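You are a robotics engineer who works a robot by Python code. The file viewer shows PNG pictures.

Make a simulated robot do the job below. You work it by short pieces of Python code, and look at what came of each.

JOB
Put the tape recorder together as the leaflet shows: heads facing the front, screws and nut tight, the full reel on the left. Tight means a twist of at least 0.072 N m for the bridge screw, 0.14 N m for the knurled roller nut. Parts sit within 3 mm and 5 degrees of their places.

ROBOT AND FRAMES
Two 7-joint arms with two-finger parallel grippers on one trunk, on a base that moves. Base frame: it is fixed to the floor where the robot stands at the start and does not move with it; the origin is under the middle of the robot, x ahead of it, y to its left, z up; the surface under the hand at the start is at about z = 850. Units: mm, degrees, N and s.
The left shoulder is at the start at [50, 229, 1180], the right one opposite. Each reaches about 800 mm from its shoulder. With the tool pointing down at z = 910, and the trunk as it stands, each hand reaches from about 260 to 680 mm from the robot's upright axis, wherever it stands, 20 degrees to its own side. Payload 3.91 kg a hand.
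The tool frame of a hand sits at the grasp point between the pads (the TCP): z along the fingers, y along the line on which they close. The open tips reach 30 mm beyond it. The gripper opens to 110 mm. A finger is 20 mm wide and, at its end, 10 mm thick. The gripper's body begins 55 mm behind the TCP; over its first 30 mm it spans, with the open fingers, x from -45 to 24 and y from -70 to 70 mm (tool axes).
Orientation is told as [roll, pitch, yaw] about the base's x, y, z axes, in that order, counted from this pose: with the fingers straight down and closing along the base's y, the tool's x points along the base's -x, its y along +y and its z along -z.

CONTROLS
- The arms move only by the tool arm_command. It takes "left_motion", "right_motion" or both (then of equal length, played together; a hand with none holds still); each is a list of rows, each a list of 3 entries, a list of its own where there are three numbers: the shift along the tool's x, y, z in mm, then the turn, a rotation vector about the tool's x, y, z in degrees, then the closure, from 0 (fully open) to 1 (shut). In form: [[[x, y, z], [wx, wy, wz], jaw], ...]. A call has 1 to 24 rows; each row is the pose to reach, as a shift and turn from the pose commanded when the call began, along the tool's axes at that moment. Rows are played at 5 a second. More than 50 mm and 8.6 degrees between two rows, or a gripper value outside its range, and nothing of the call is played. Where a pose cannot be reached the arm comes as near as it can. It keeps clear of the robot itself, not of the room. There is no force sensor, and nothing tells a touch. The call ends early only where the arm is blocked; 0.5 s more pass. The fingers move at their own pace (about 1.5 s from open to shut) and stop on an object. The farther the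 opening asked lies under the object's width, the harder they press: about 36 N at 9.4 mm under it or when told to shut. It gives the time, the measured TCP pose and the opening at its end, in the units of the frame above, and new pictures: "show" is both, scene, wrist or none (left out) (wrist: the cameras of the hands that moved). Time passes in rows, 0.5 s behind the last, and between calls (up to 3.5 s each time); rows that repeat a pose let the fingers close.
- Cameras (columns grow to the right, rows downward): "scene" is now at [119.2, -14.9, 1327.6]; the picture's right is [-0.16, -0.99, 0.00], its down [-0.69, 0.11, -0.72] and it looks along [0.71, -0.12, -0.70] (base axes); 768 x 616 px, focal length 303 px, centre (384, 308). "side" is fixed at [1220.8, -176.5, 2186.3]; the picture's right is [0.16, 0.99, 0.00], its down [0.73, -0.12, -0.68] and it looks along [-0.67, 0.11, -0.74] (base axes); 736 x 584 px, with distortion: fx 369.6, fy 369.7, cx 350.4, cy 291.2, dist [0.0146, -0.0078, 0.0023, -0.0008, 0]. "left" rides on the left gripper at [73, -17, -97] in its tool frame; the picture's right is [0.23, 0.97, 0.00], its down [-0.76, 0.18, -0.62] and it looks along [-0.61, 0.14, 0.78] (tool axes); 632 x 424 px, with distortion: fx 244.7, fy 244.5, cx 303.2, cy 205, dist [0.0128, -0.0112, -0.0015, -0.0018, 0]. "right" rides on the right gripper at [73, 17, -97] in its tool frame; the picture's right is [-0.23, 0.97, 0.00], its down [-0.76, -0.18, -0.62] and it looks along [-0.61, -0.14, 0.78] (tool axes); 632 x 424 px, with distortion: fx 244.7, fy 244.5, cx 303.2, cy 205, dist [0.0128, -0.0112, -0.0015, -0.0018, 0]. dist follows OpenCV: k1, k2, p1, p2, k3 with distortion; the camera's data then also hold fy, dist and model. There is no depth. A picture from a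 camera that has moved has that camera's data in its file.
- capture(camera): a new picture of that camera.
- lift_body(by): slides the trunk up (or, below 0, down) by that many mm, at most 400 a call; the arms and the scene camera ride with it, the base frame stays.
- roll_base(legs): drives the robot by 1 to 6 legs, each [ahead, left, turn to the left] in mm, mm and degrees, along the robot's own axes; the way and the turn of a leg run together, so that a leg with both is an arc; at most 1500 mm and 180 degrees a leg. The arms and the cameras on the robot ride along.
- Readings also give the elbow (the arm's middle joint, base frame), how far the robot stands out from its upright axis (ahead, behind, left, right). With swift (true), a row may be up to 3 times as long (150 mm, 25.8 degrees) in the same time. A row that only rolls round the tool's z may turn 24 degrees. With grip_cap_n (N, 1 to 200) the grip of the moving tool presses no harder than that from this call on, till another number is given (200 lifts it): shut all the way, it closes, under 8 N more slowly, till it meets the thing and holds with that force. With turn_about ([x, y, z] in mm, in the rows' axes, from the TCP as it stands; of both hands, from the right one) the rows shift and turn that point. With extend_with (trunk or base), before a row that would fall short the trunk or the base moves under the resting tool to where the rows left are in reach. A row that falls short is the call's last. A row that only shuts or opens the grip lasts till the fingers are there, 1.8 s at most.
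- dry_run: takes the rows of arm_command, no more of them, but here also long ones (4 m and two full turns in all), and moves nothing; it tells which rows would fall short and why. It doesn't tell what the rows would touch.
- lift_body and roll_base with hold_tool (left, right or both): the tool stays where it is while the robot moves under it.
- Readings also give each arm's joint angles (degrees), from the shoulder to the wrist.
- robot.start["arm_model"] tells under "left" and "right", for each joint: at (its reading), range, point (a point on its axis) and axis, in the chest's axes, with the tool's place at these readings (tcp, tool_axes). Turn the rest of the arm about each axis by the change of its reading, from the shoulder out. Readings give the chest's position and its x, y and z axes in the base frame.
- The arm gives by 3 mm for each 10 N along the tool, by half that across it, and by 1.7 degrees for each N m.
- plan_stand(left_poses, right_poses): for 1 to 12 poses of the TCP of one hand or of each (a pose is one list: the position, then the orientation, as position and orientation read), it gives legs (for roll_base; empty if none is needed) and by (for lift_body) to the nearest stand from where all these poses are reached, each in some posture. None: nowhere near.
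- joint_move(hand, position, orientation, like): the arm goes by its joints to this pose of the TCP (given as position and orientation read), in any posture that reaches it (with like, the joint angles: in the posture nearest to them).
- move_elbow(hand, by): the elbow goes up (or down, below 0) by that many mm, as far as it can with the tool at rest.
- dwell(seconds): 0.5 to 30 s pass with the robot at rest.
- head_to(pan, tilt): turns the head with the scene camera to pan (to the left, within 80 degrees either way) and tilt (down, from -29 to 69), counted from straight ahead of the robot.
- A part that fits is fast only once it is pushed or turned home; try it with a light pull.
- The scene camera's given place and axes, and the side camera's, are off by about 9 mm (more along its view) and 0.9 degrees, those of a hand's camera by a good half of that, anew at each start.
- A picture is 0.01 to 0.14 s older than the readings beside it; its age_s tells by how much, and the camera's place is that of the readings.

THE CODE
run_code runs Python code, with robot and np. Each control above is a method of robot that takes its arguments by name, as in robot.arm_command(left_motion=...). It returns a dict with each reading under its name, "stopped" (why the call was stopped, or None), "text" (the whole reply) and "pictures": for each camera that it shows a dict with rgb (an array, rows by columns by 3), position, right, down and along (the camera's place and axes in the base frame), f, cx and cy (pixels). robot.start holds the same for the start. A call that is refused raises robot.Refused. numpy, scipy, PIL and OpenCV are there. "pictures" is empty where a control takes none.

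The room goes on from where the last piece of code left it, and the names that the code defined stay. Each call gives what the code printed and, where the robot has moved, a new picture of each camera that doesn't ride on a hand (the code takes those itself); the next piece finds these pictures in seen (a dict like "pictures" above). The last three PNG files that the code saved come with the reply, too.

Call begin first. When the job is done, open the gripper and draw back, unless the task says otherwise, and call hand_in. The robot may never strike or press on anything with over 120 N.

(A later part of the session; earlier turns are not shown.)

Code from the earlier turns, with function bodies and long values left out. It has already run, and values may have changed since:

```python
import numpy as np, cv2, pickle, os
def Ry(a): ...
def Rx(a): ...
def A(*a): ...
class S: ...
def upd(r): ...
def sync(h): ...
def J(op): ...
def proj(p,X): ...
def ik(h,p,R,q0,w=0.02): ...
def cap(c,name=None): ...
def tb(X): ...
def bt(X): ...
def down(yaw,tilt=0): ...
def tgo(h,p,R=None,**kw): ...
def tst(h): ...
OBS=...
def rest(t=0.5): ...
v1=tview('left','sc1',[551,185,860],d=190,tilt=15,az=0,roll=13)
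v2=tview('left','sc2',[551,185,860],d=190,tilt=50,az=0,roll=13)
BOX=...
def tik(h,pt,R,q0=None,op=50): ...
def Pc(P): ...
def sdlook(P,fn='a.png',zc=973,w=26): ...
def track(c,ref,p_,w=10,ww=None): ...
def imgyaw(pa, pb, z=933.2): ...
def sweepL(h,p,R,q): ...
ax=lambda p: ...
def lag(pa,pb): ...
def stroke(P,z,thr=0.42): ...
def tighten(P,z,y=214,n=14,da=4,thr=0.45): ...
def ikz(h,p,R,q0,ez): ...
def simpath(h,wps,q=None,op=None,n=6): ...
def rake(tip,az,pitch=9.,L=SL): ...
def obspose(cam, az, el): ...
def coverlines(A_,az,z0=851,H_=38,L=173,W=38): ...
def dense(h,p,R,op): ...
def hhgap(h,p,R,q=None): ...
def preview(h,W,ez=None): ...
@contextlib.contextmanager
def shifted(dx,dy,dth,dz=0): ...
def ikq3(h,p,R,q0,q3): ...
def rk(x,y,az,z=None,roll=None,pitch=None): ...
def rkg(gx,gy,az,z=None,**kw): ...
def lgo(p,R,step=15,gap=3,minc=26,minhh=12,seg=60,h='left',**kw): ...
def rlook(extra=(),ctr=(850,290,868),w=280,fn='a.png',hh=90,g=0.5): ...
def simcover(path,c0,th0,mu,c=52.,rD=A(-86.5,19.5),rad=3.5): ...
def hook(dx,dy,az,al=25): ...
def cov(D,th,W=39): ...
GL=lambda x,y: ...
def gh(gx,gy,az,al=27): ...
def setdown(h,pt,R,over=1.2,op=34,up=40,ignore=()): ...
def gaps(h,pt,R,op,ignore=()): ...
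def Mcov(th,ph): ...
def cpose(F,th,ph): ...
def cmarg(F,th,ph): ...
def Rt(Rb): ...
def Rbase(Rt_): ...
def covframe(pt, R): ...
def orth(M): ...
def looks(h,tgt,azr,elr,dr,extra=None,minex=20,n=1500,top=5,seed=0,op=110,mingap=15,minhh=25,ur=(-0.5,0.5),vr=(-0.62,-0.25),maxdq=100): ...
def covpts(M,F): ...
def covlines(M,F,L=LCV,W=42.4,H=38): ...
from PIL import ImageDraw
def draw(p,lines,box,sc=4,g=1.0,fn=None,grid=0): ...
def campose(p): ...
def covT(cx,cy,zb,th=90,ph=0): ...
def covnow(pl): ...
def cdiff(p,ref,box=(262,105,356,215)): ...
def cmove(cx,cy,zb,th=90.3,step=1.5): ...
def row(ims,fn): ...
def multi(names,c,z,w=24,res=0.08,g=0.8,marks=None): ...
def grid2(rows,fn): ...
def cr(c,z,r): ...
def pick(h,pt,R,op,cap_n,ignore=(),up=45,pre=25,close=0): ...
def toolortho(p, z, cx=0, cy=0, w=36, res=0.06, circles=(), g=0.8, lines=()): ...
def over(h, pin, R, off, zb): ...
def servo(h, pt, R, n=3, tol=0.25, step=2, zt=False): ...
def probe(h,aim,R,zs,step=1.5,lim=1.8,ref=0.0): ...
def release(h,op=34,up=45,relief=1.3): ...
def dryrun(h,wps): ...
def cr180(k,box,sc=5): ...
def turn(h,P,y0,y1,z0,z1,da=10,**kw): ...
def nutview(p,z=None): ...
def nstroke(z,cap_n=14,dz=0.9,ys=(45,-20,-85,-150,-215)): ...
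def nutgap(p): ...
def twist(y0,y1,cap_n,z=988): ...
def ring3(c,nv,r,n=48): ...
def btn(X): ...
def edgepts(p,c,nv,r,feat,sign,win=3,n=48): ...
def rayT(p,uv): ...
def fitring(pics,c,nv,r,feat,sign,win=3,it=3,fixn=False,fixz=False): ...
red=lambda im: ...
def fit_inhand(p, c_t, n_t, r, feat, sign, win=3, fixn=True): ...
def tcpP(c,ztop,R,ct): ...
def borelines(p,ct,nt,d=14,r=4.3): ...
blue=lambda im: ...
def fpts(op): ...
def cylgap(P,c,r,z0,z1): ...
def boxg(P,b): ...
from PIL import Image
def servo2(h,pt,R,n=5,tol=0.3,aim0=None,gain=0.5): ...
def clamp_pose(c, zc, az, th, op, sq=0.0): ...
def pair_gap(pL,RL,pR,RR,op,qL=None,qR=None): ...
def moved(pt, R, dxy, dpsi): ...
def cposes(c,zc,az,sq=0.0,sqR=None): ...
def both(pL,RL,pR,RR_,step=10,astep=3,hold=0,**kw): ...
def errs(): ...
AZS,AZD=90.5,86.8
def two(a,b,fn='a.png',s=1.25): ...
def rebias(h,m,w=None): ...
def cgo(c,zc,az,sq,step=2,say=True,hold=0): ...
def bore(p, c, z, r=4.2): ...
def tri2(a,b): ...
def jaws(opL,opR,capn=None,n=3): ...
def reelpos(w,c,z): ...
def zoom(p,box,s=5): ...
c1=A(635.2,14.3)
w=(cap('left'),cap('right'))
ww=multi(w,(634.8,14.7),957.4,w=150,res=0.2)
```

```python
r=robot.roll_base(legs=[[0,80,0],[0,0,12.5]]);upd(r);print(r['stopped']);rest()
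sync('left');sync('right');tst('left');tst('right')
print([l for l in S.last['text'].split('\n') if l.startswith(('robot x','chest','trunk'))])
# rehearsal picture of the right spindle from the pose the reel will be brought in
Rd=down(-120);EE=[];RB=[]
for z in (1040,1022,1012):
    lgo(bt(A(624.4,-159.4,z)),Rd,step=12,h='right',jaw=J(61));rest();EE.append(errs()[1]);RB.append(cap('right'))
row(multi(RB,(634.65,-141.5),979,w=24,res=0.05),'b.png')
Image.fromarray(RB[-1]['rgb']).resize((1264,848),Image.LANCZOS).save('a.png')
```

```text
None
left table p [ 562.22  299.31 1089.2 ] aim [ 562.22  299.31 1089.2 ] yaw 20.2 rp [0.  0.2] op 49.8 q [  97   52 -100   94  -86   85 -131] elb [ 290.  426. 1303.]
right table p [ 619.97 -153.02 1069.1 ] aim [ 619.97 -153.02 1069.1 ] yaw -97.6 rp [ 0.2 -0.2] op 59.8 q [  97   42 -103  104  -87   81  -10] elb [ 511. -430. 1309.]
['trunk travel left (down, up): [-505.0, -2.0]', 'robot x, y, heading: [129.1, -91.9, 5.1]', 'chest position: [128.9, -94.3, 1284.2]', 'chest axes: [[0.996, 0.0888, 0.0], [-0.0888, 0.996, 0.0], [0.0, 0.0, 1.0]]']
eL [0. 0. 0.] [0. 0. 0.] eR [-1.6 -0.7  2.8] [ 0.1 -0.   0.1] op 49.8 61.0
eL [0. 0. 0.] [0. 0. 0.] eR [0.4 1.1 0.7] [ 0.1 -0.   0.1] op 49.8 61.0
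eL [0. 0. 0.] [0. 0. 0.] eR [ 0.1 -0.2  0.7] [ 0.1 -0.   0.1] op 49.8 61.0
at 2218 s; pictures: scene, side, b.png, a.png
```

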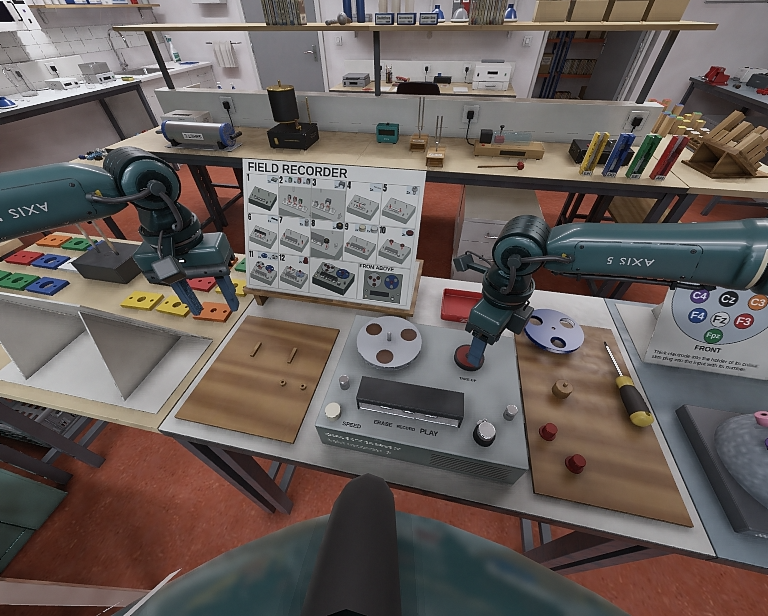

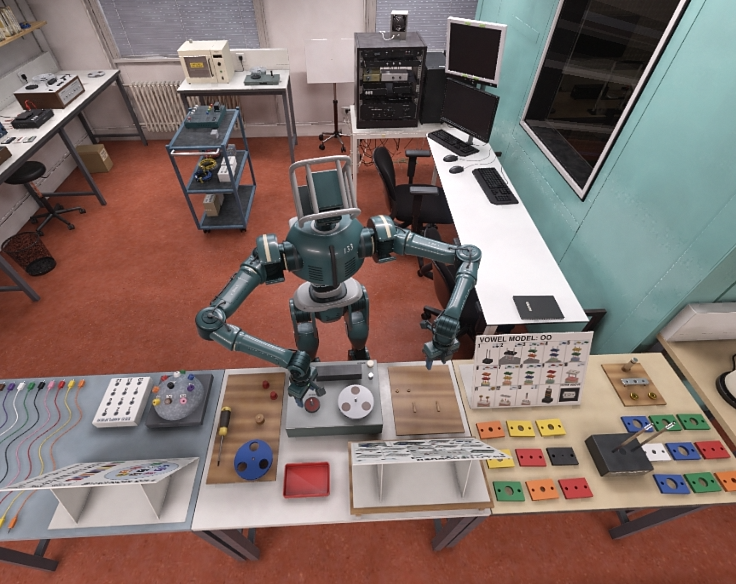

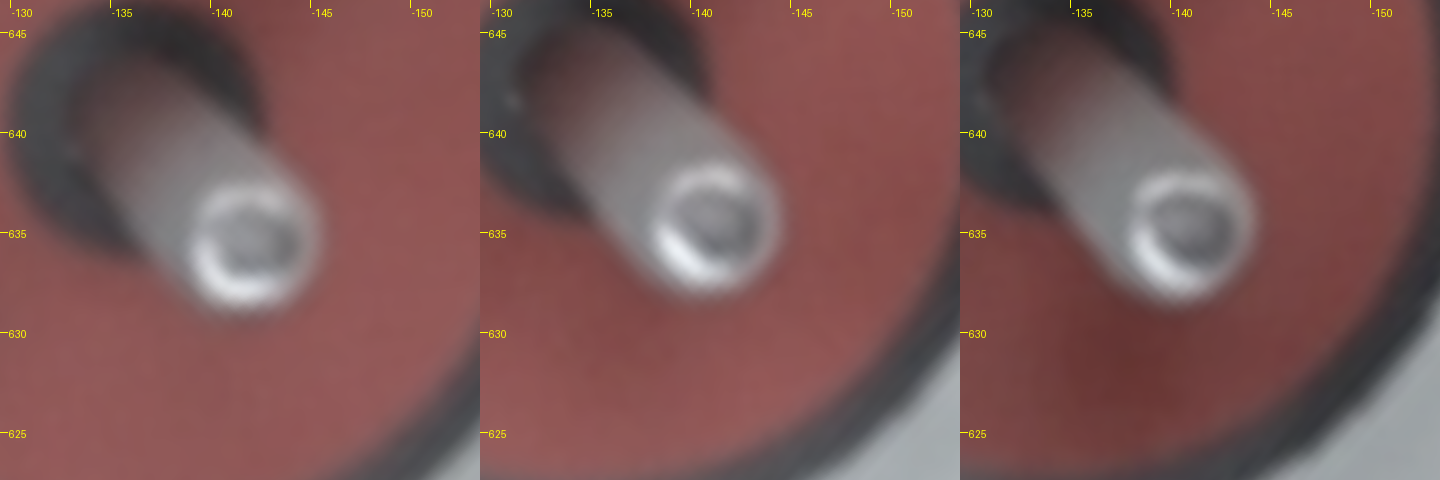

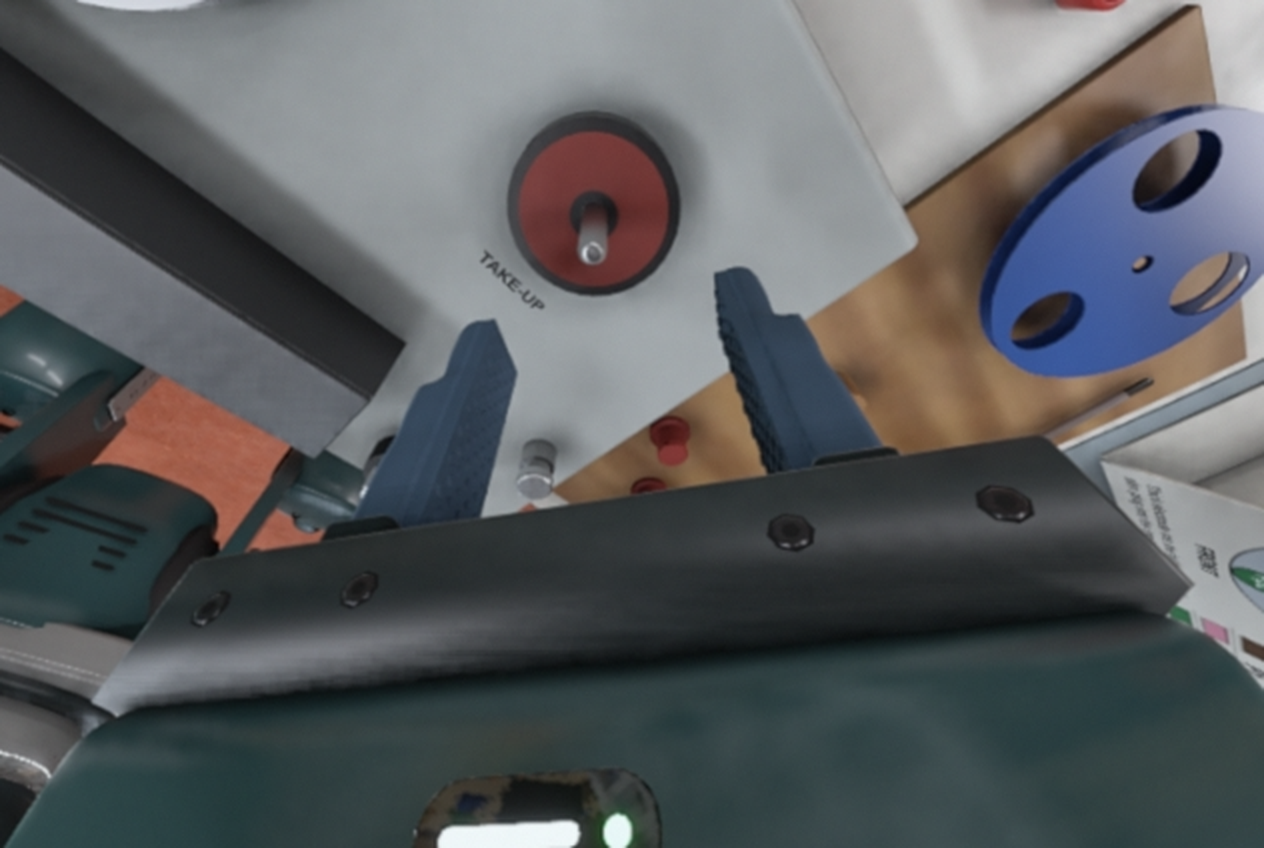

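```python
SPR=A(635.1,-141.2)
Rs=down(-116.3)
lgo(bt(A(640,-180,1040)),Rd,step=15,h='right')
lgo(bt(A(782.5,-356.5,1020)),Rs,step=20,h='right')
PB=[]
for z in(965,940):
    lgo(bt(A(782.5,-356.5,z)),Rs,step=12,h='right');rest();errs();PB.append(cap('right'))
Image.fromarray(PB[-1]['rgb']).resize((1264,848),Image.LANCZOS).save('a.png')
row(multi(PB,(791.5,-338.5),893.6,w=150,res=0.2),'b.png')
```

```text
eL [-0.1 -0.   0. ] [0. 0. 0.] eR [ 0.6 -0.   1.6] [ 0.4 -0.3 -0.2] op 49.8 61.0
eL [-0.1 -0.   0. ] [0. 0. 0.] eR [-0.2  0.2  1.5] [ 0.4 -0.3 -0.2] op 49.8 61.0
at 2227 s; pictures: scene, side, a.png, b.png
```

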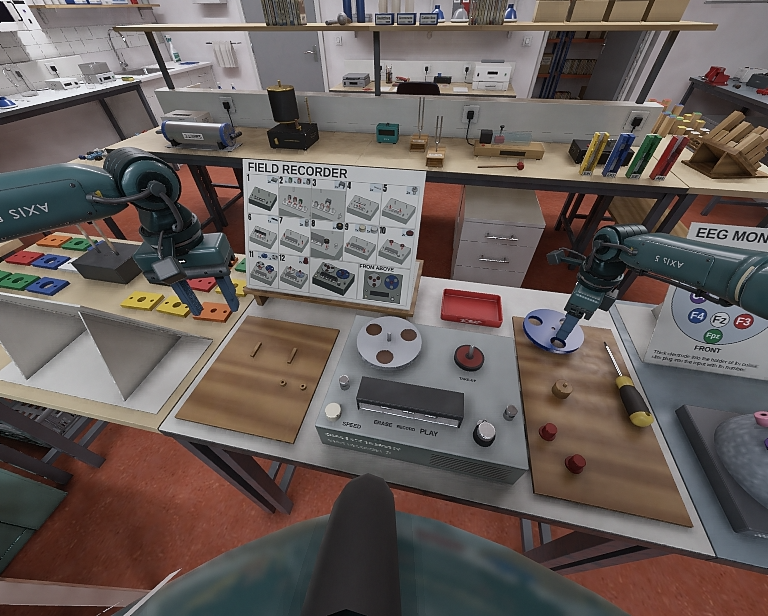

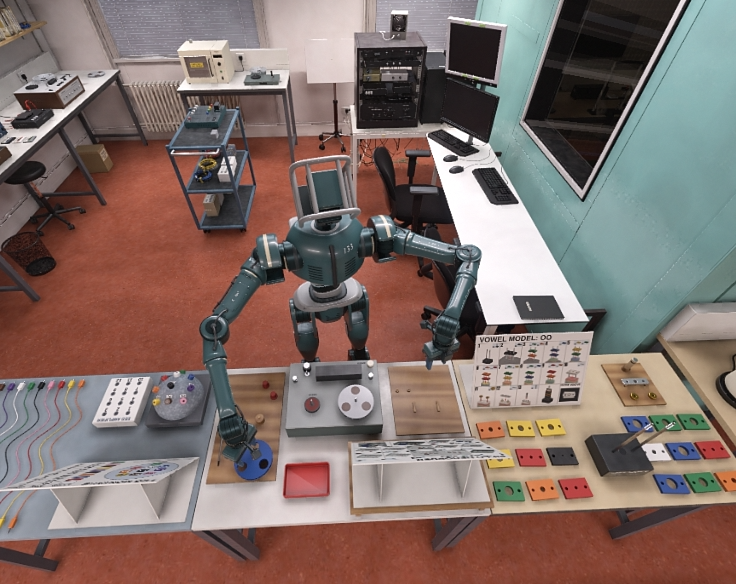

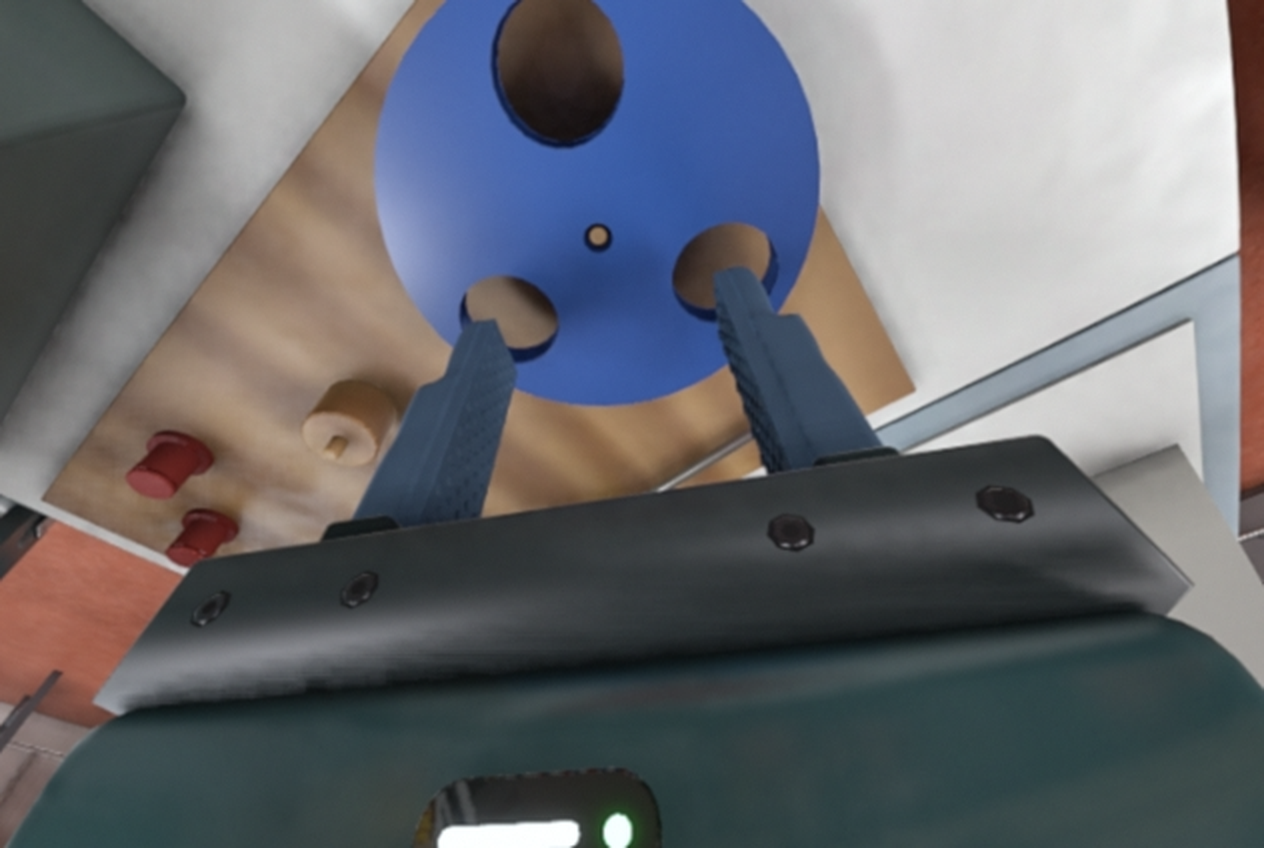

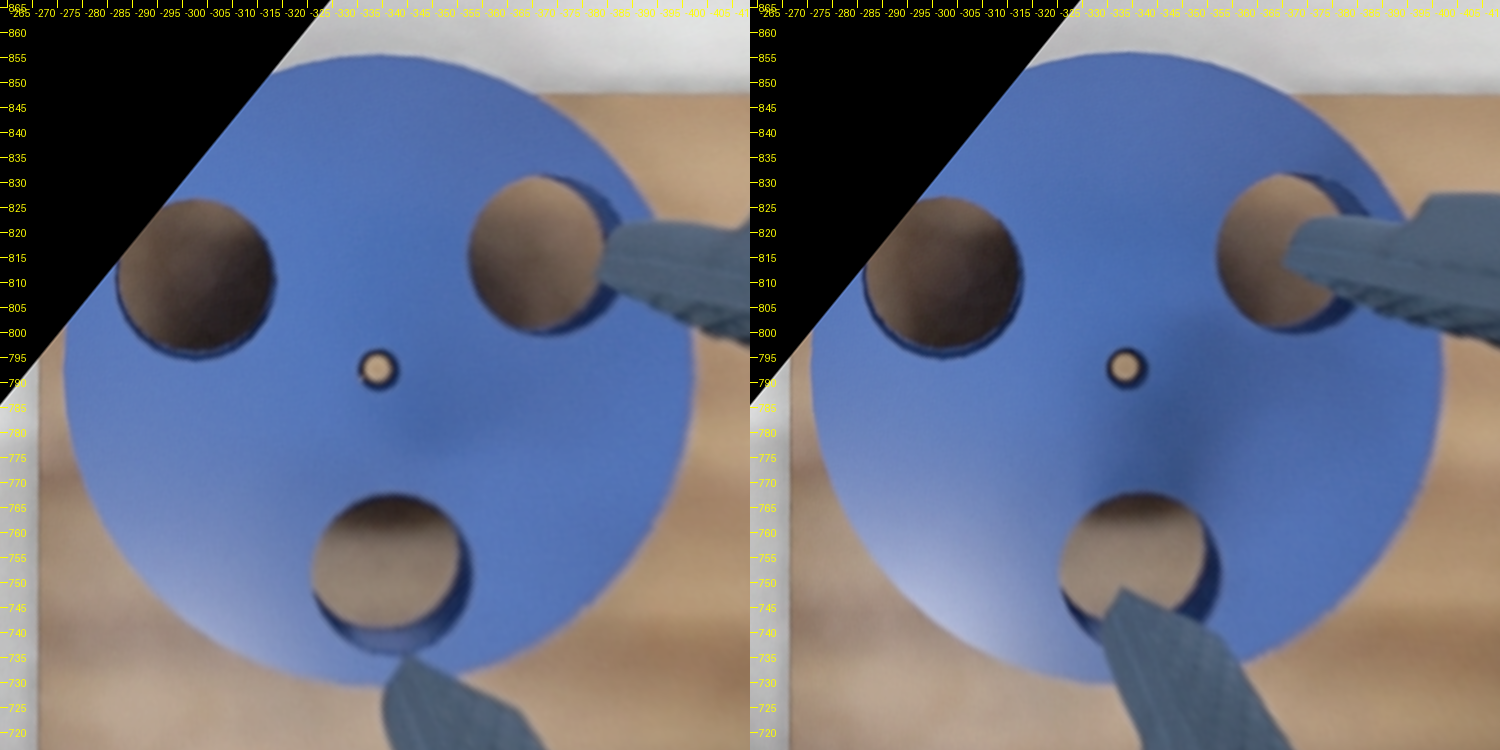

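```python
Rs=down(-116.0);g=A(783.5,-357.6,0)
tgo('right',g+A(0,0,926),Rs,step=4,gap=None,quiet=True);rest();errs();p1=cap('right')
out=probe('right',g,Rs,[921,917,913.7],step=2,lim=3.3)
row(multi([p1,out[-1]],(791.5,-338.5),893.6,w=150,res=0.2),'b.png')
```

```text
eL [0. 0. 0.] [0. 0. 0.] eR [-0.7  0.2  0.9] [ 0.3 -0.3 -0.1] op 49.8 61.0
 z 921 meas [ 782.9  -356.82  922.37] dz 1.37 op 61.0
 z 917 meas [ 782.94 -356.49  922.15] dz 5.15 op 61.0
at 2231 s; pictures: scene, side, b.png
```

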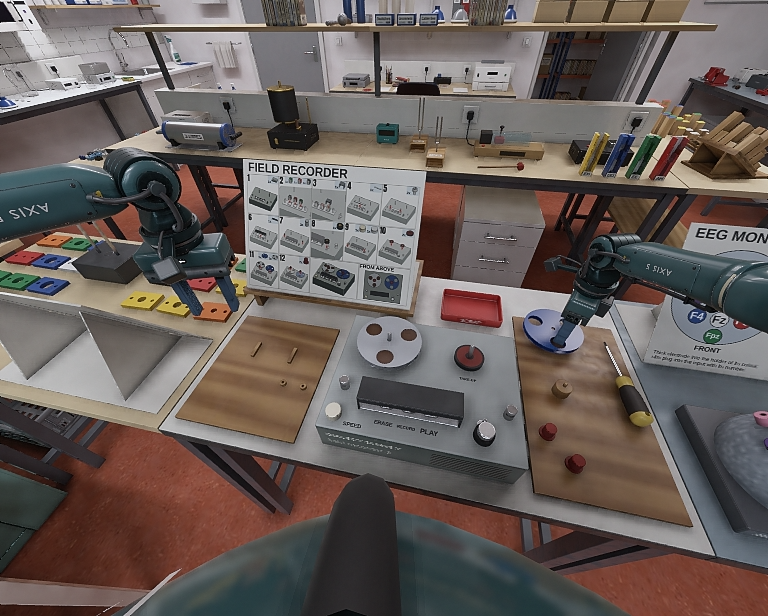

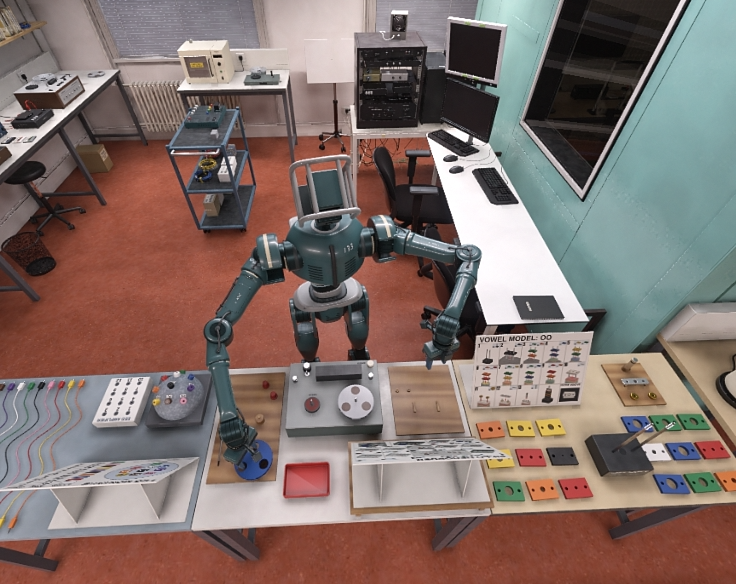

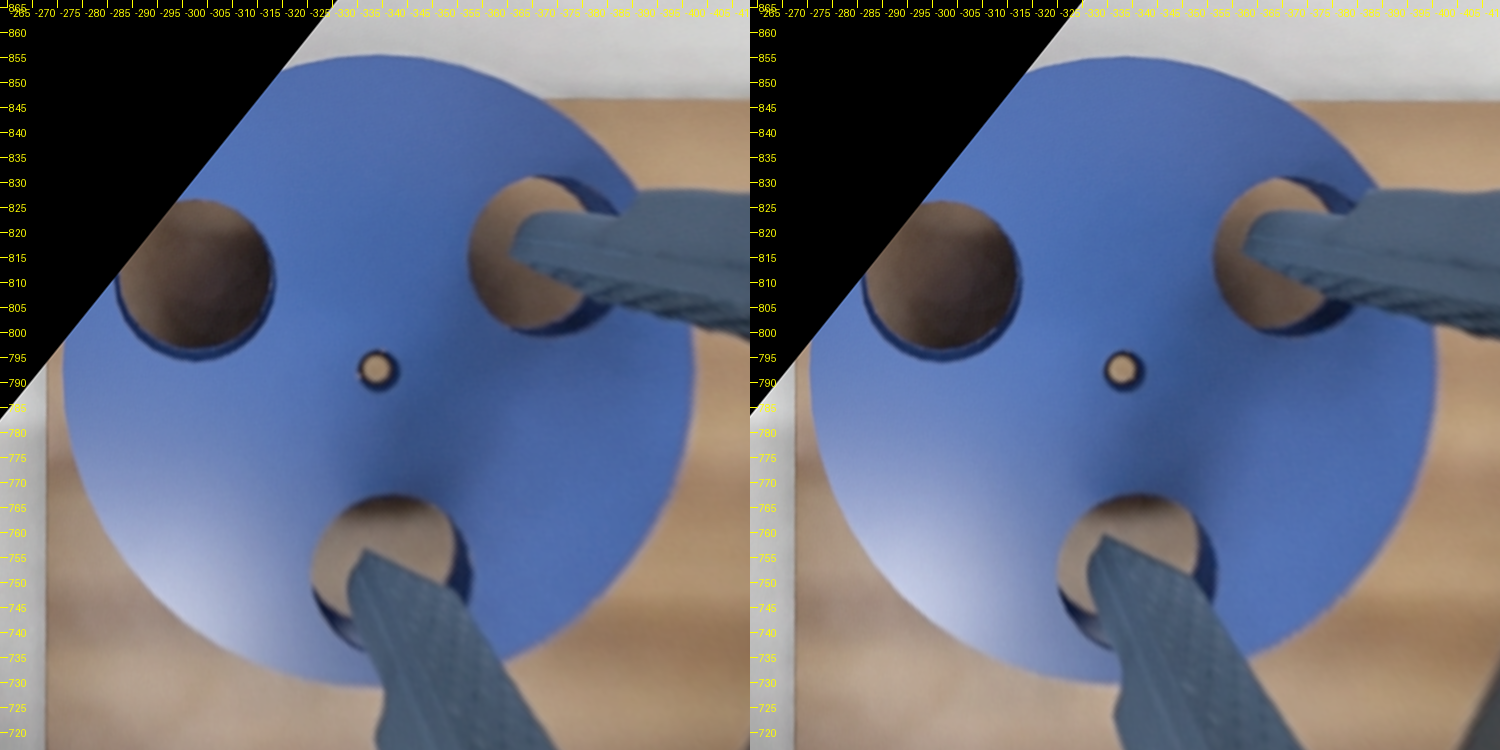

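```python
tgo('right',g+A(0,0,945),Rs,step=5,gap=None,quiet=True);rest();pq=cap('right')
lgo(bt(A(700,-300,1050)),Rs,step=15,h='right')
print(bore(pq,(792.6,-339),893.6)[0] if False else '')
O=OBS['eeg'];print('eeg',O.min(0).round(),O.max(0).round())
B0=A(129.1,-91.9,0)
THL,THR=27,19;CBc=(792.6,-339.0);SRc=(634.8,-141.4)
res=[]
for dx in(0,40):
 for dy in(-80,-160,-220,-280):
  for dpsi in(-12.2,-20,-28):
   for dz in(0,-60,-110):
    worst=99;qq=[]
    for c,zc,az in((CBc,885,92),(CBc,1003,92),(SRc,1003,88.3),(SRc,950,88.3)):
        pl,rl,pr,rr=cposes(c,zc,az,1)
        for h,p_,r_,q0 in(('left',pl,rl,A(72,0,-100)),('right',pr,rr,None)):
            a=moved(p_-A(0,0,dz),r_,(dx,dy),dpsi)
            q0=np.array([75,10,-100,60,-88,55,-35.]) if h=='left' else np.array([72,45,-92,65,-72,60,-70.])
            q,e=ik(h,bt(a[0]),a[1],q0);m=min(q[1]+23,q[3]-10,100-abs(q[5]))-10*e;worst=min(worst,m);qq.append(q)
    res.append((round(worst,1),dx,dy,dpsi,dz,np.round(qq[0]),np.round(qq[1])))
res.sort(key=lambda x:-x[0])
for x in [x for x in res if x[1]==0][:8]+[x for x in res if x[1]==40][:6]+[x for x in res if x[4]==0][:3]: print(x)
Image.fromarray(pq['rgb']).resize((1264,848),Image.LANCZOS).save('a.png')
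```

```text
eeg [ 790. -940.  852.] [ 942. -520. 1116.]
(np.float64(-79.6), 0, -220, -12.2, -110, array([ 80.,  -8., -83.,   8., -73.,  74., -78.]), array([ 82.,  -3., -91.,   8., -71.,  79., -85.]))
(np.float64(-141.6), 0, -280, -12.2, -110, array([ 80.,  -1., -83.,  12., -72.,  76., -81.]), array([ 82.,  -8., -92.,   8., -72.,  77., -79.]))
(np.float64(-163.4), 0, -220, -12.2, -60, array([ 76.,  -8., -83.,   8., -73.,  69., -80.]), array([ 77.,  -3., -90.,   8., -72.,  74., -86.]))
(np.float64(-205.7), 0, -160, -12.2, -110, array([ 80., -13., -84.,   8., -74.,  70., -73.]), array([ 82.,   3., -91.,   8., -71.,  81., -90.]))
(np.float64(-215.5), 0, -280, -12.2, -60, array([ 76.,  -2., -83.,   8., -72.,  72., -85.]), array([ 77.,  -8., -91.,   8., -74.,  72., -81.]))
(np.float64(-289.0), 0, -160, -12.2, -60, array([ 75., -13., -83.,   8., -75.,  65., -75.]), array([ 77.,   3., -90.,   8., -71.,  76., -91.]))
(np.float64(-293.1), 0, -160, -20, -110, array([ 80.,   3., -86.,  25., -74.,  69., -64.]), array([ 82.,  -5., -90.,   8., -72.,  79., -89.]))
(np.float64(-308.2), 0, -220, -12.2, 0, array([ 70.,  -8., -83.,   8., -75.,  63., -82.]), array([ 72.,  -3., -89.,   8., -75.,  68., -88.]))
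(np.float64(21.5), 40, -220, -12.2, -60, array([ 74.,   5., -88.,  36., -75.,  65., -65.]), array([ 78.,  12., -94.,  39., -74.,  69., -70.]))
(np.float64(18.1), 40, -280, -12.2, -60, array([ 74.,  14., -87.,  43., -74.,  66., -67.]), array([ 78.,   3., -94.,  31., -74.,  69., -68.]))
(np.float64(17.7), 40, -280, -12.2, -110, array([ 79.,  17., -87.,  49., -74.,  69., -62.]), array([ 83.,   6., -94.,  38., -74.,  72., -63.]))
(np.float64(16.9), 40, -220, -12.2, -110, array([ 79.,   9., -88.,  43., -75.,  68., -59.]), array([ 83.,  15., -94.,  45., -73.,  73., -66.]))
(np.float64(15.2), 40, -160, -12.2, -110, array([ 79.,  -3., -87.,  32., -75.,  68., -60.]), array([ 83.,  22., -93.,  47., -73.,  74., -71.]))
(np.float64(11.4), 40, -160, -20, -110, array([ 80.,  15., -89.,  52., -77.,  63., -49.]), array([ 82.,   2., -92.,  22., -72.,  79., -83.]))
(np.float64(4.0), 40, -220, -12.2, 0, array([ 69.,  -5., -85.,  15., -74.,  63., -78.]), array([ 72.,   5., -93.,  24., -73.,  67., -79.]))
(np.float64(-31.3), 40, -280, -12.2, 0, array([ 69.,   8., -86.,  29., -74.,  63., -77.]), array([ 71.,  -8., -93.,   8., -73.,  67., -82.]))
(np.float64(-122.2), 40, -160, -12.2, 0, array([ 69., -14., -85.,   8., -75.,  61., -77.]), array([ 72.,  13., -93.,  29., -73.,  67., -83.]))
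at 2237 s; pictures: scene, side, a.png
```

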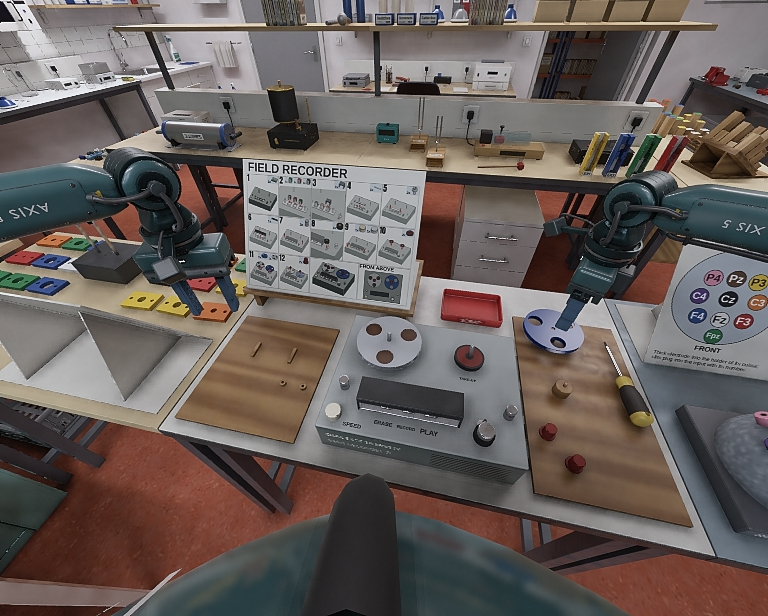

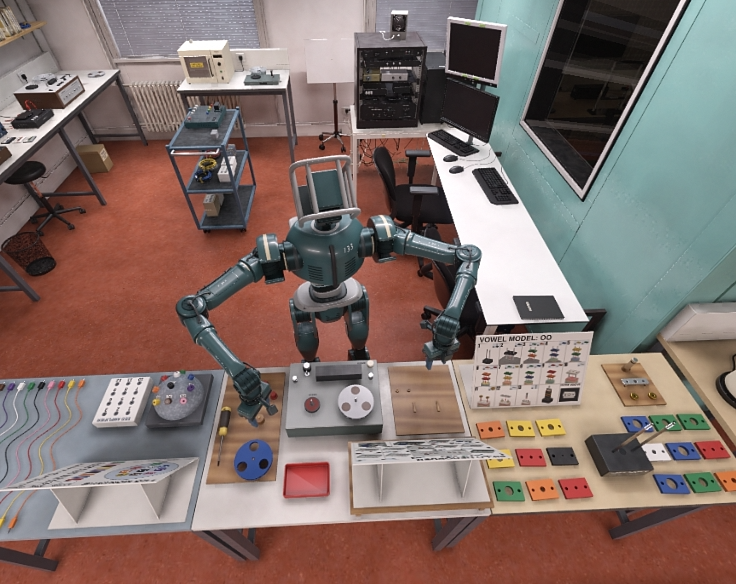

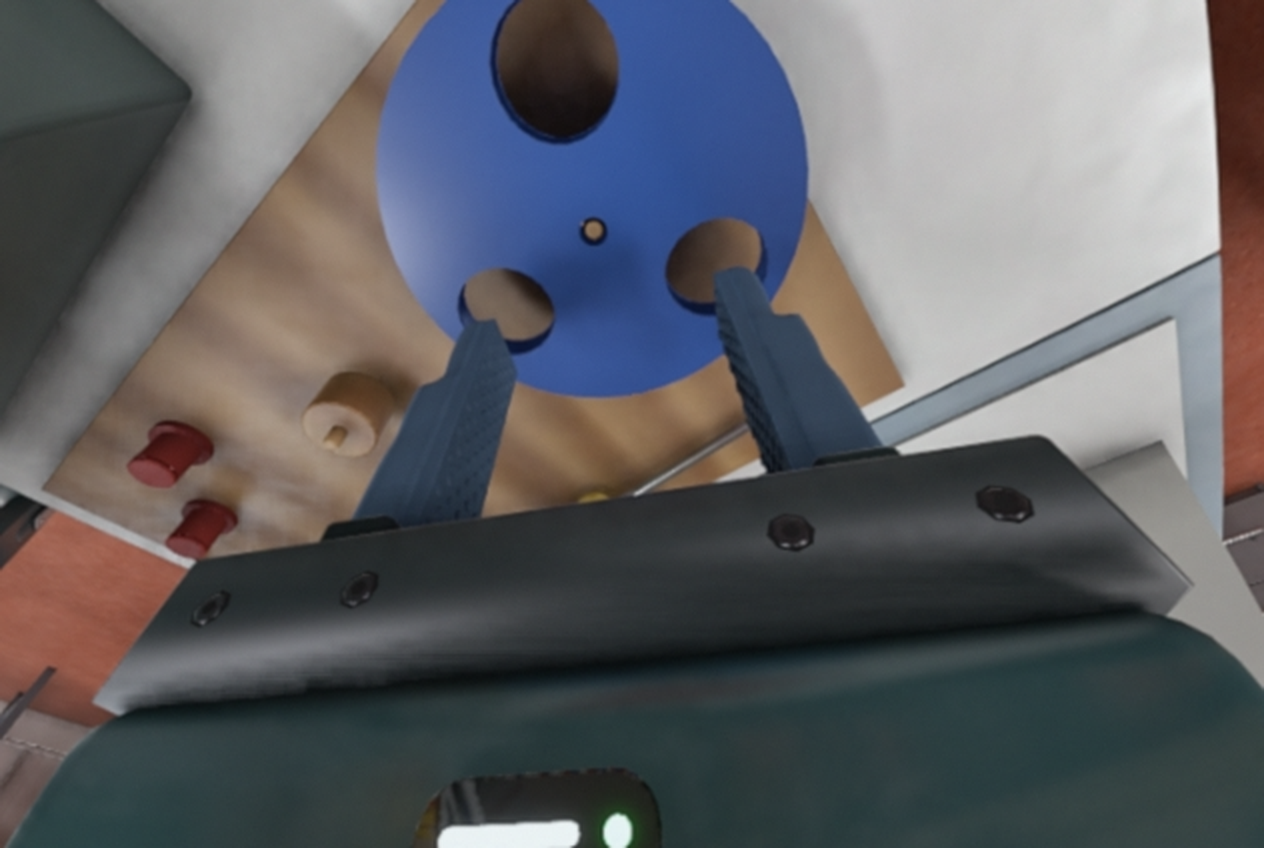

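```python
for pt in((400,-400,1050),(400,-300,1050)): print(tik('right',A(*pt),down(-90)))
lgo(bt(A(520,-380,1060)),down(-90),step=20,h='right',jaw=J(108))
lgo(bt(A(400,-400,1060)),down(-90),step=20,h='right');rest();v1=cap('right')
lgo(bt(A(400,-300,1060)),down(-90),step=20,h='right');rest();v2=cap('right')
for p,f in((v1,'a.png'),(v2,'b.png')): Image.fromarray((255*(p['rgb']/255.)**0.7).astype(np.uint8)).resize((1264,848),Image.LANCZOS).save(f)
```

```text
(array([  93.,  115., -105.,  144.,  -99.,   84.,  -49.]), np.float64(20.63), array([ 185., -597., 1273.]), {})
(array([ 117.,   83., -133.,  144.,  -96.,   79.,  -18.]), np.float64(47.4), array([ 353., -578., 1296.]), {})
Traceback (most recent call last):
  File "code333", line 3, in <module>
    lgo(bt(A(400,-400,1060)),down(-90),step=20,h='right');rest();v1=cap('right')
    ~~~^^^^^^^^^^^^^^^^^^^^^^^^^^^^^^^^^^^^^^^^^^^^^^^^^^
  File "code166", line 11, in lgo
    if e>1 or c[0]<15 or hh<minhh: raise Unsafe(f'{tb(pi)} e {e:.1f} clr {c} hh {hh}')
                                   ^^^^^^^^^^^^^^^^^^^^^^^^^^^^^^^^^^^^^^^^^^^^^^^^^^^
Unsafe: [ 400. -400. 1060.] e 22.5 clr (99, 99) hh 519
at 2243 s; pictures: scene, side
```

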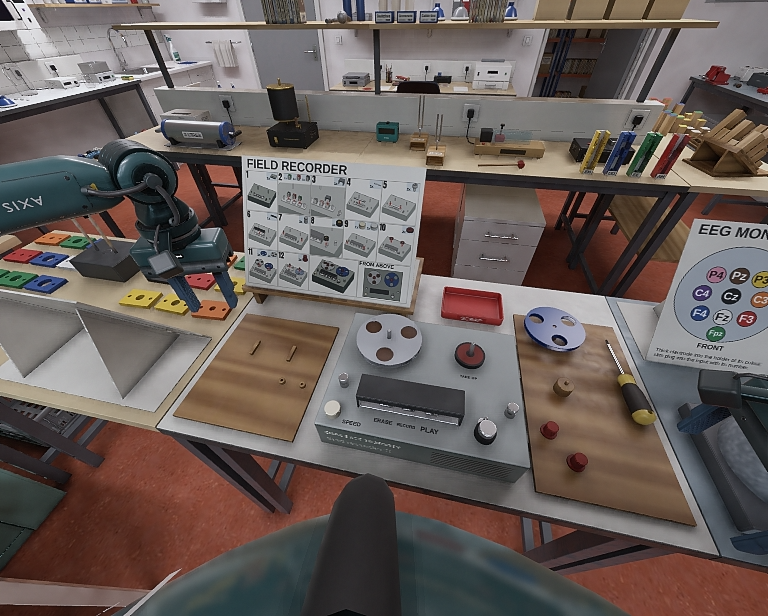

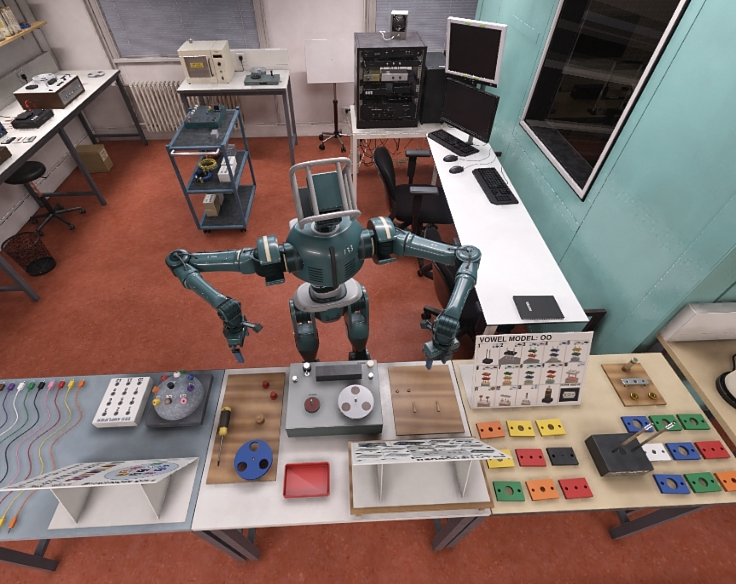

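```python
tst('right')
Rv=Rbase(Ry(25)@Rt(down(-90)));print(np.round(Rt(Rv)[:,2],2))
for pt in((365,-393,1050),(380,-300,1050),(350,-450,1020)): print(tik('right',A(*pt),Rv),gaps('right',A(*pt),Rv,108))
lgo(bt(A(365,-420,1050)),Rv,step=15,h='right');rest();v1=cap('right');print(tb(campose(v1)[0]).round())
Image.fromarray((255*(v1['rgb']/255.)**0.7).astype(np.uint8)).resize((1264,848),Image.LANCZOS).save('a.png')
```

```text
right table p [ 440.98 -392.46 1061.3 ] aim [ 440.   -393.33 1060.  ] yaw -90.3 rp [0.2 0.3] op 108.5 q [  94  108 -100  144  -96   87  -42] elb [ 221. -600. 1270.]
[-0.42 -0.   -0.91]
(array([  89.,  106., -103.,  141.,  -83.,   98.,  -42.]), np.float64(0.0), array([ 234., -600., 1275.]), {}) {}
(array([  89.,   83., -104.,  143.,  -78.,   89.,  -19.]), np.float64(0.01), array([ 354., -577., 1272.]), {}) {}
(array([  85.,  115., -107.,  136.,  -91.,   94.,  -57.]), np.float64(0.0), array([ 183., -596., 1282.]), {}) {}
[ 421. -350. 1132.]
at 2246 s; pictures: scene, side, a.png
```

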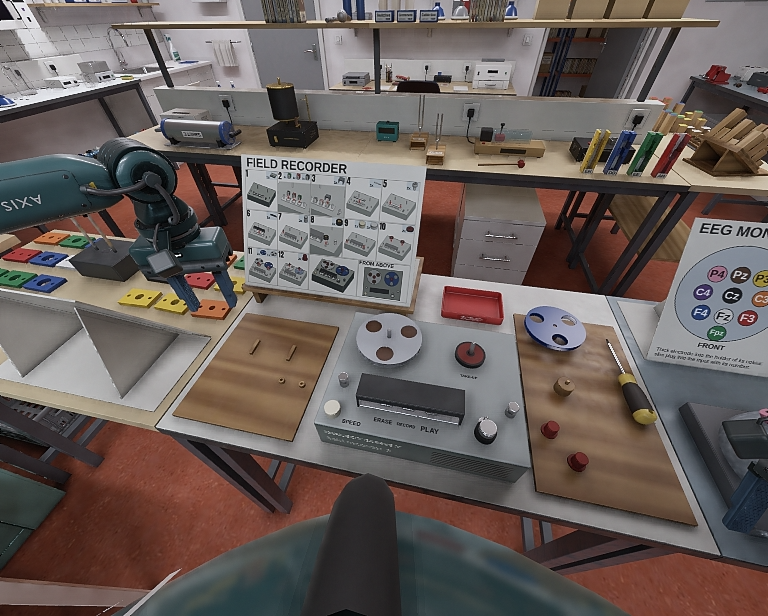

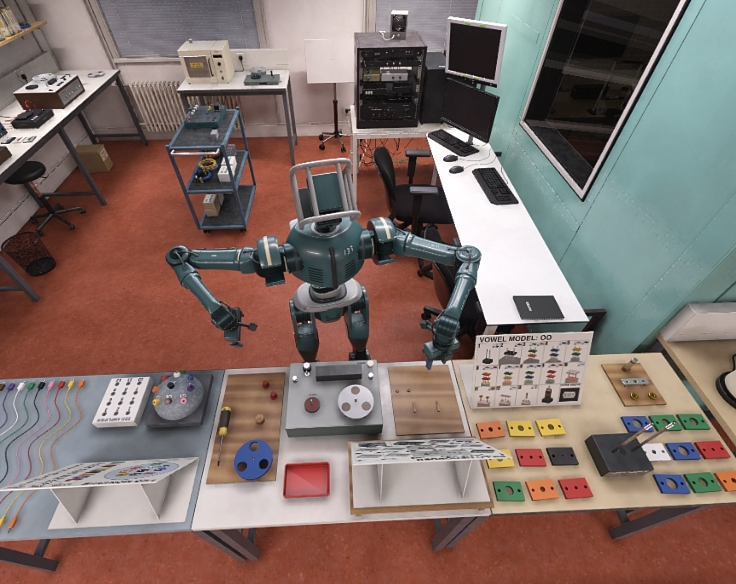

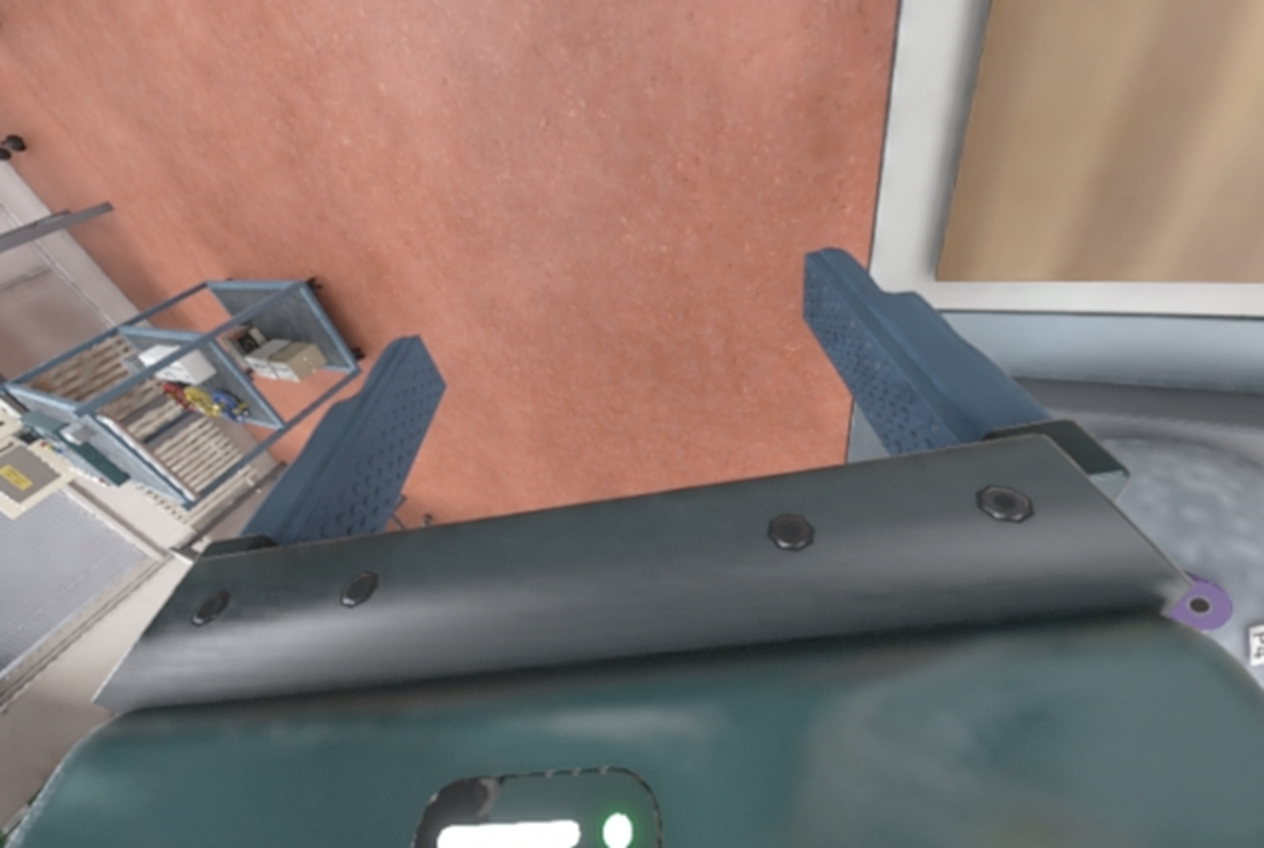

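```python
Rv2=Rbase(Rx(48)@Ry(25)@Rt(down(-90)));print(np.round(Rt(Rv2)[:,2],2))
pt=A(365,-340,1060);print(tik('right',pt,Rv2),gaps('right',pt,Rv2,108));simpath('right',[(bt(pt),Rv2)])
lgo(bt(pt),Rv2,step=15,h='right');rest();v2=cap('right');print(tb(campose(v2)[0]).round())
im=Image.fromarray((255*(v2['rgb']/255.)**0.7).astype(np.uint8)).resize((1264,848),Image.LANCZOS);d=ImageDraw.Draw(im)
ax=tb(A(129.1,-91.9,0))
for x,col in((ax[0],(255,255,0)),(ax[0]+100,(0,255,0)),(ax[0]+200,(0,255,255))):
    for yy in(ax[1]-120,):
        L=np.array([bt(A(x,yy,z)) for z in np.arange(0,1101,50)]);uv=np.array(proj(v2,L))*2
        d.line([tuple(u) for u in uv],fill=col)
        for u,z in list(zip(uv,np.arange(0,1101,50)))[::4]: d.text(tuple(u),str(z),fill=col)
im.save('a.png')
```

```text
[-0.42  0.67 -0.61]
(array([  97.,  116., -118.,  130.,  -53.,   84.,  -82.]), np.float64(0.01), array([ 184., -595., 1251.]), {}) {}
[ 365. -340. 1060.] [  94.  115. -115.  130.  -52.   82.  -83.] err 0.0 clr 999
[ 422. -352. 1166.]
at 2249 s; pictures: scene, side, a.png
```

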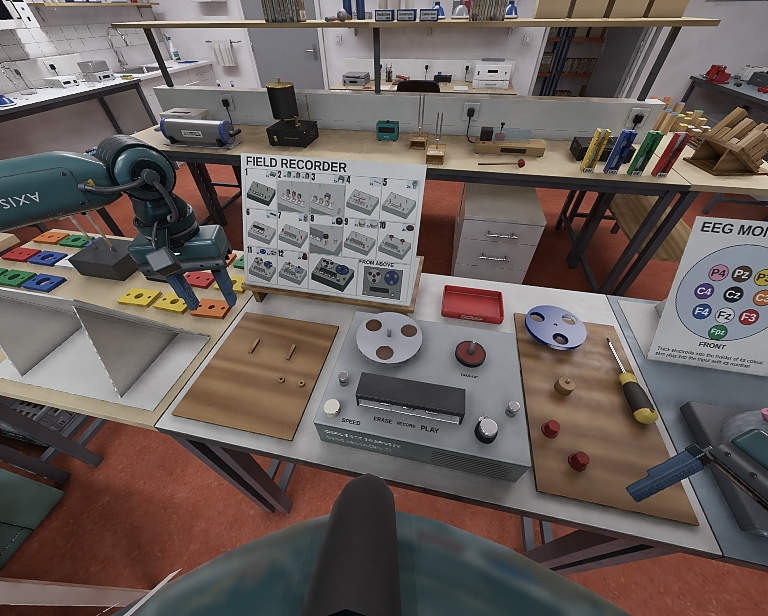

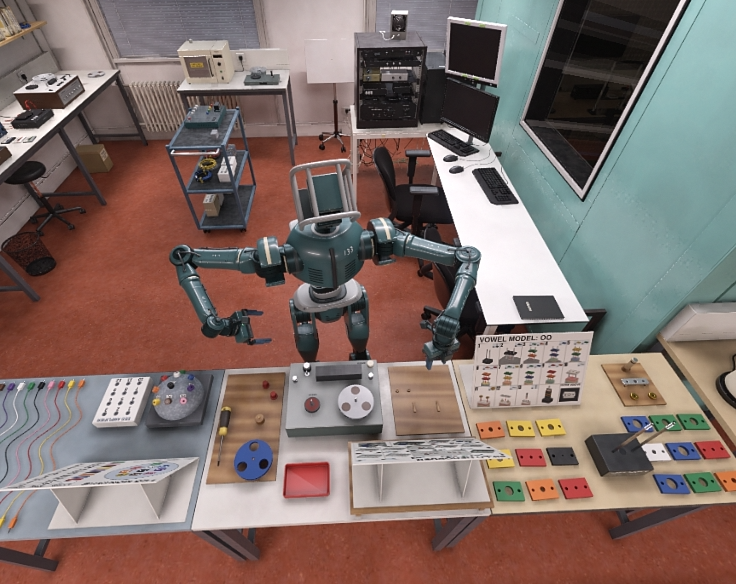

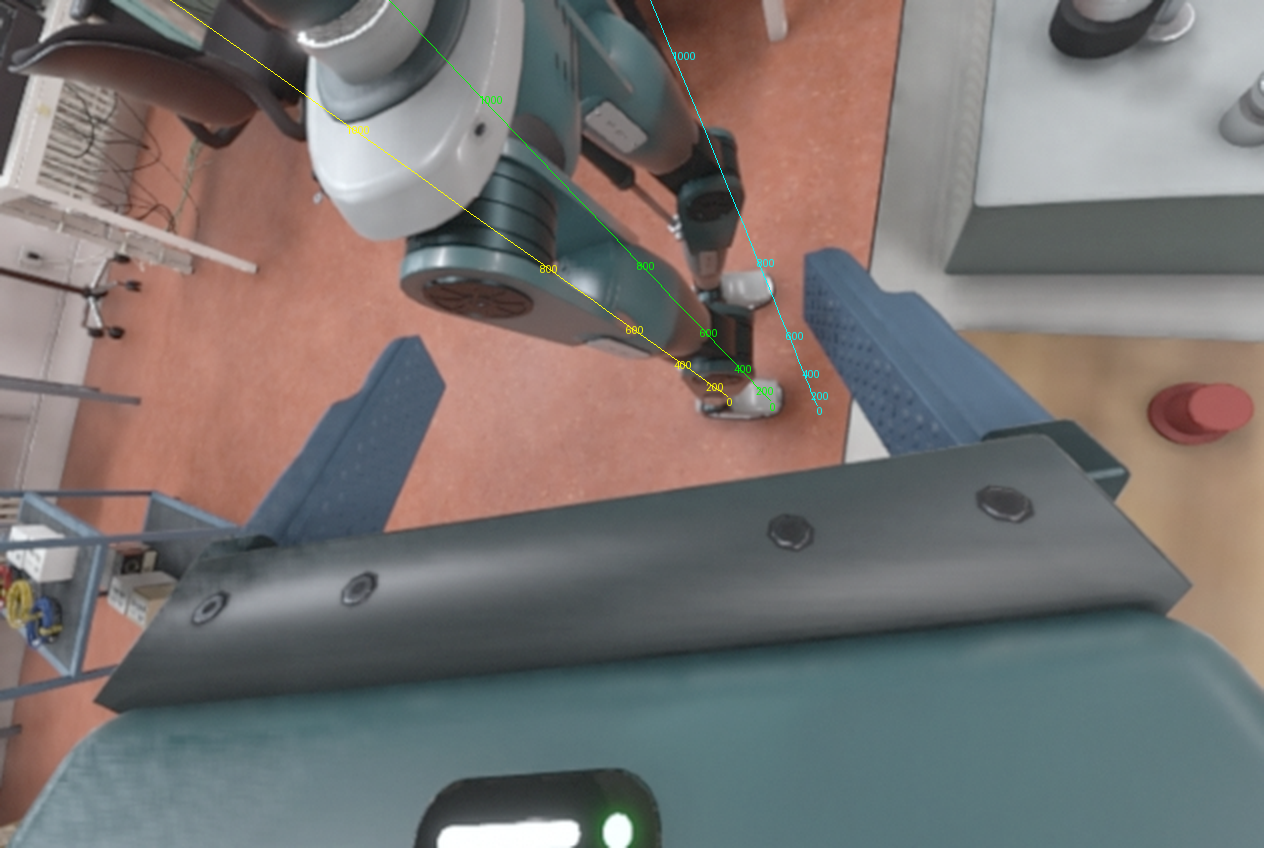

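```python
for c,zc,az in((CBc,885,92),(CBc,1003,92),(SRc,1003,88.3),(SRc,950,88.3)):
    pl,rl,pr,rr=cposes(c,zc,az,1);o=[]
    for h,p_,r_ in(('left',pl,rl),('right',pr,rr)):
        a=moved(p_,r_,(75,-210),-12.2);q0=np.array([75,10,-100,60,-88,55,-35.]) if h=='left' else np.array([72,45,-92,65,-72,60,-70.])
        q,e=ik(h,bt(a[0]),a[1],q0);o+=[np.round(q),round(e,1),gaps(h,p_,r_,109,ignore=('breel',))]
    print(c,zc,*o,pair_gap(pl,rl,pr,rr,109))
lgo(bt(A(450,-330,1085)),Rbase(Ry(15)@Rt(down(-90))),step=15,h='right')
lgo(bt(A(540,-230,1090)),down(-90),step=20,h='right')
lgo(bt(A(520,270,1100)),down(40),step=20,h='left',jaw=J(108));rest();tst('left');tst('right')
```

```text
(792.6, -339.0) 885 [ 70.   9. -91.  47. -78.  57. -59.] 0.0 {'table': 24.9, 'boardR': 17.9, 'deck': 6.8} [ 74.  19. -96.  52. -77.  62. -65.] 0.0 {'boardR': 20.5} 5.2
(792.6, -339.0) 1003 [ 81.  15. -90.  61. -77.  65. -48.] 0.0 {} [ 85.  25. -94.  64. -75.  72. -57.] 0.0 {} 5.2
(634.8, -141.4) 1003 [ 81.  62. -94. 109. -77.  62. -51.] 0.0 {} [ 85.  10. -96.  92. -93.  65.  -7.] 0.0 {} 5.2
(634.8, -141.4) 950 [ 76.  60. -97. 105. -79.  56. -54.] 0.0 {'deck': 7.6, 'reelL': 24.7} [ 78.  10. -97.  89. -99.  62.  -8.] 0.0 {'deck': 10.2, 'pinGR': 20.2} 5.2
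left table p [ 519.34  269.94 1100.1 ] aim [ 520.  270. 1100.] yaw 39.9 rp [ 0.  -0.2] op 107.9 q [  99   56 -100  107  -86   87 -102] elb [ 267.  437. 1304.]
right table p [ 540.18 -230.46 1091.7 ] aim [ 540. -230. 1090.] yaw -89.9 rp [-0.1  0.1] op 108.5 q [ 92  63 -91 127 -89  90 -14] elb [ 452. -517. 1282.]
at 2257 s; pictures: scene, side
```

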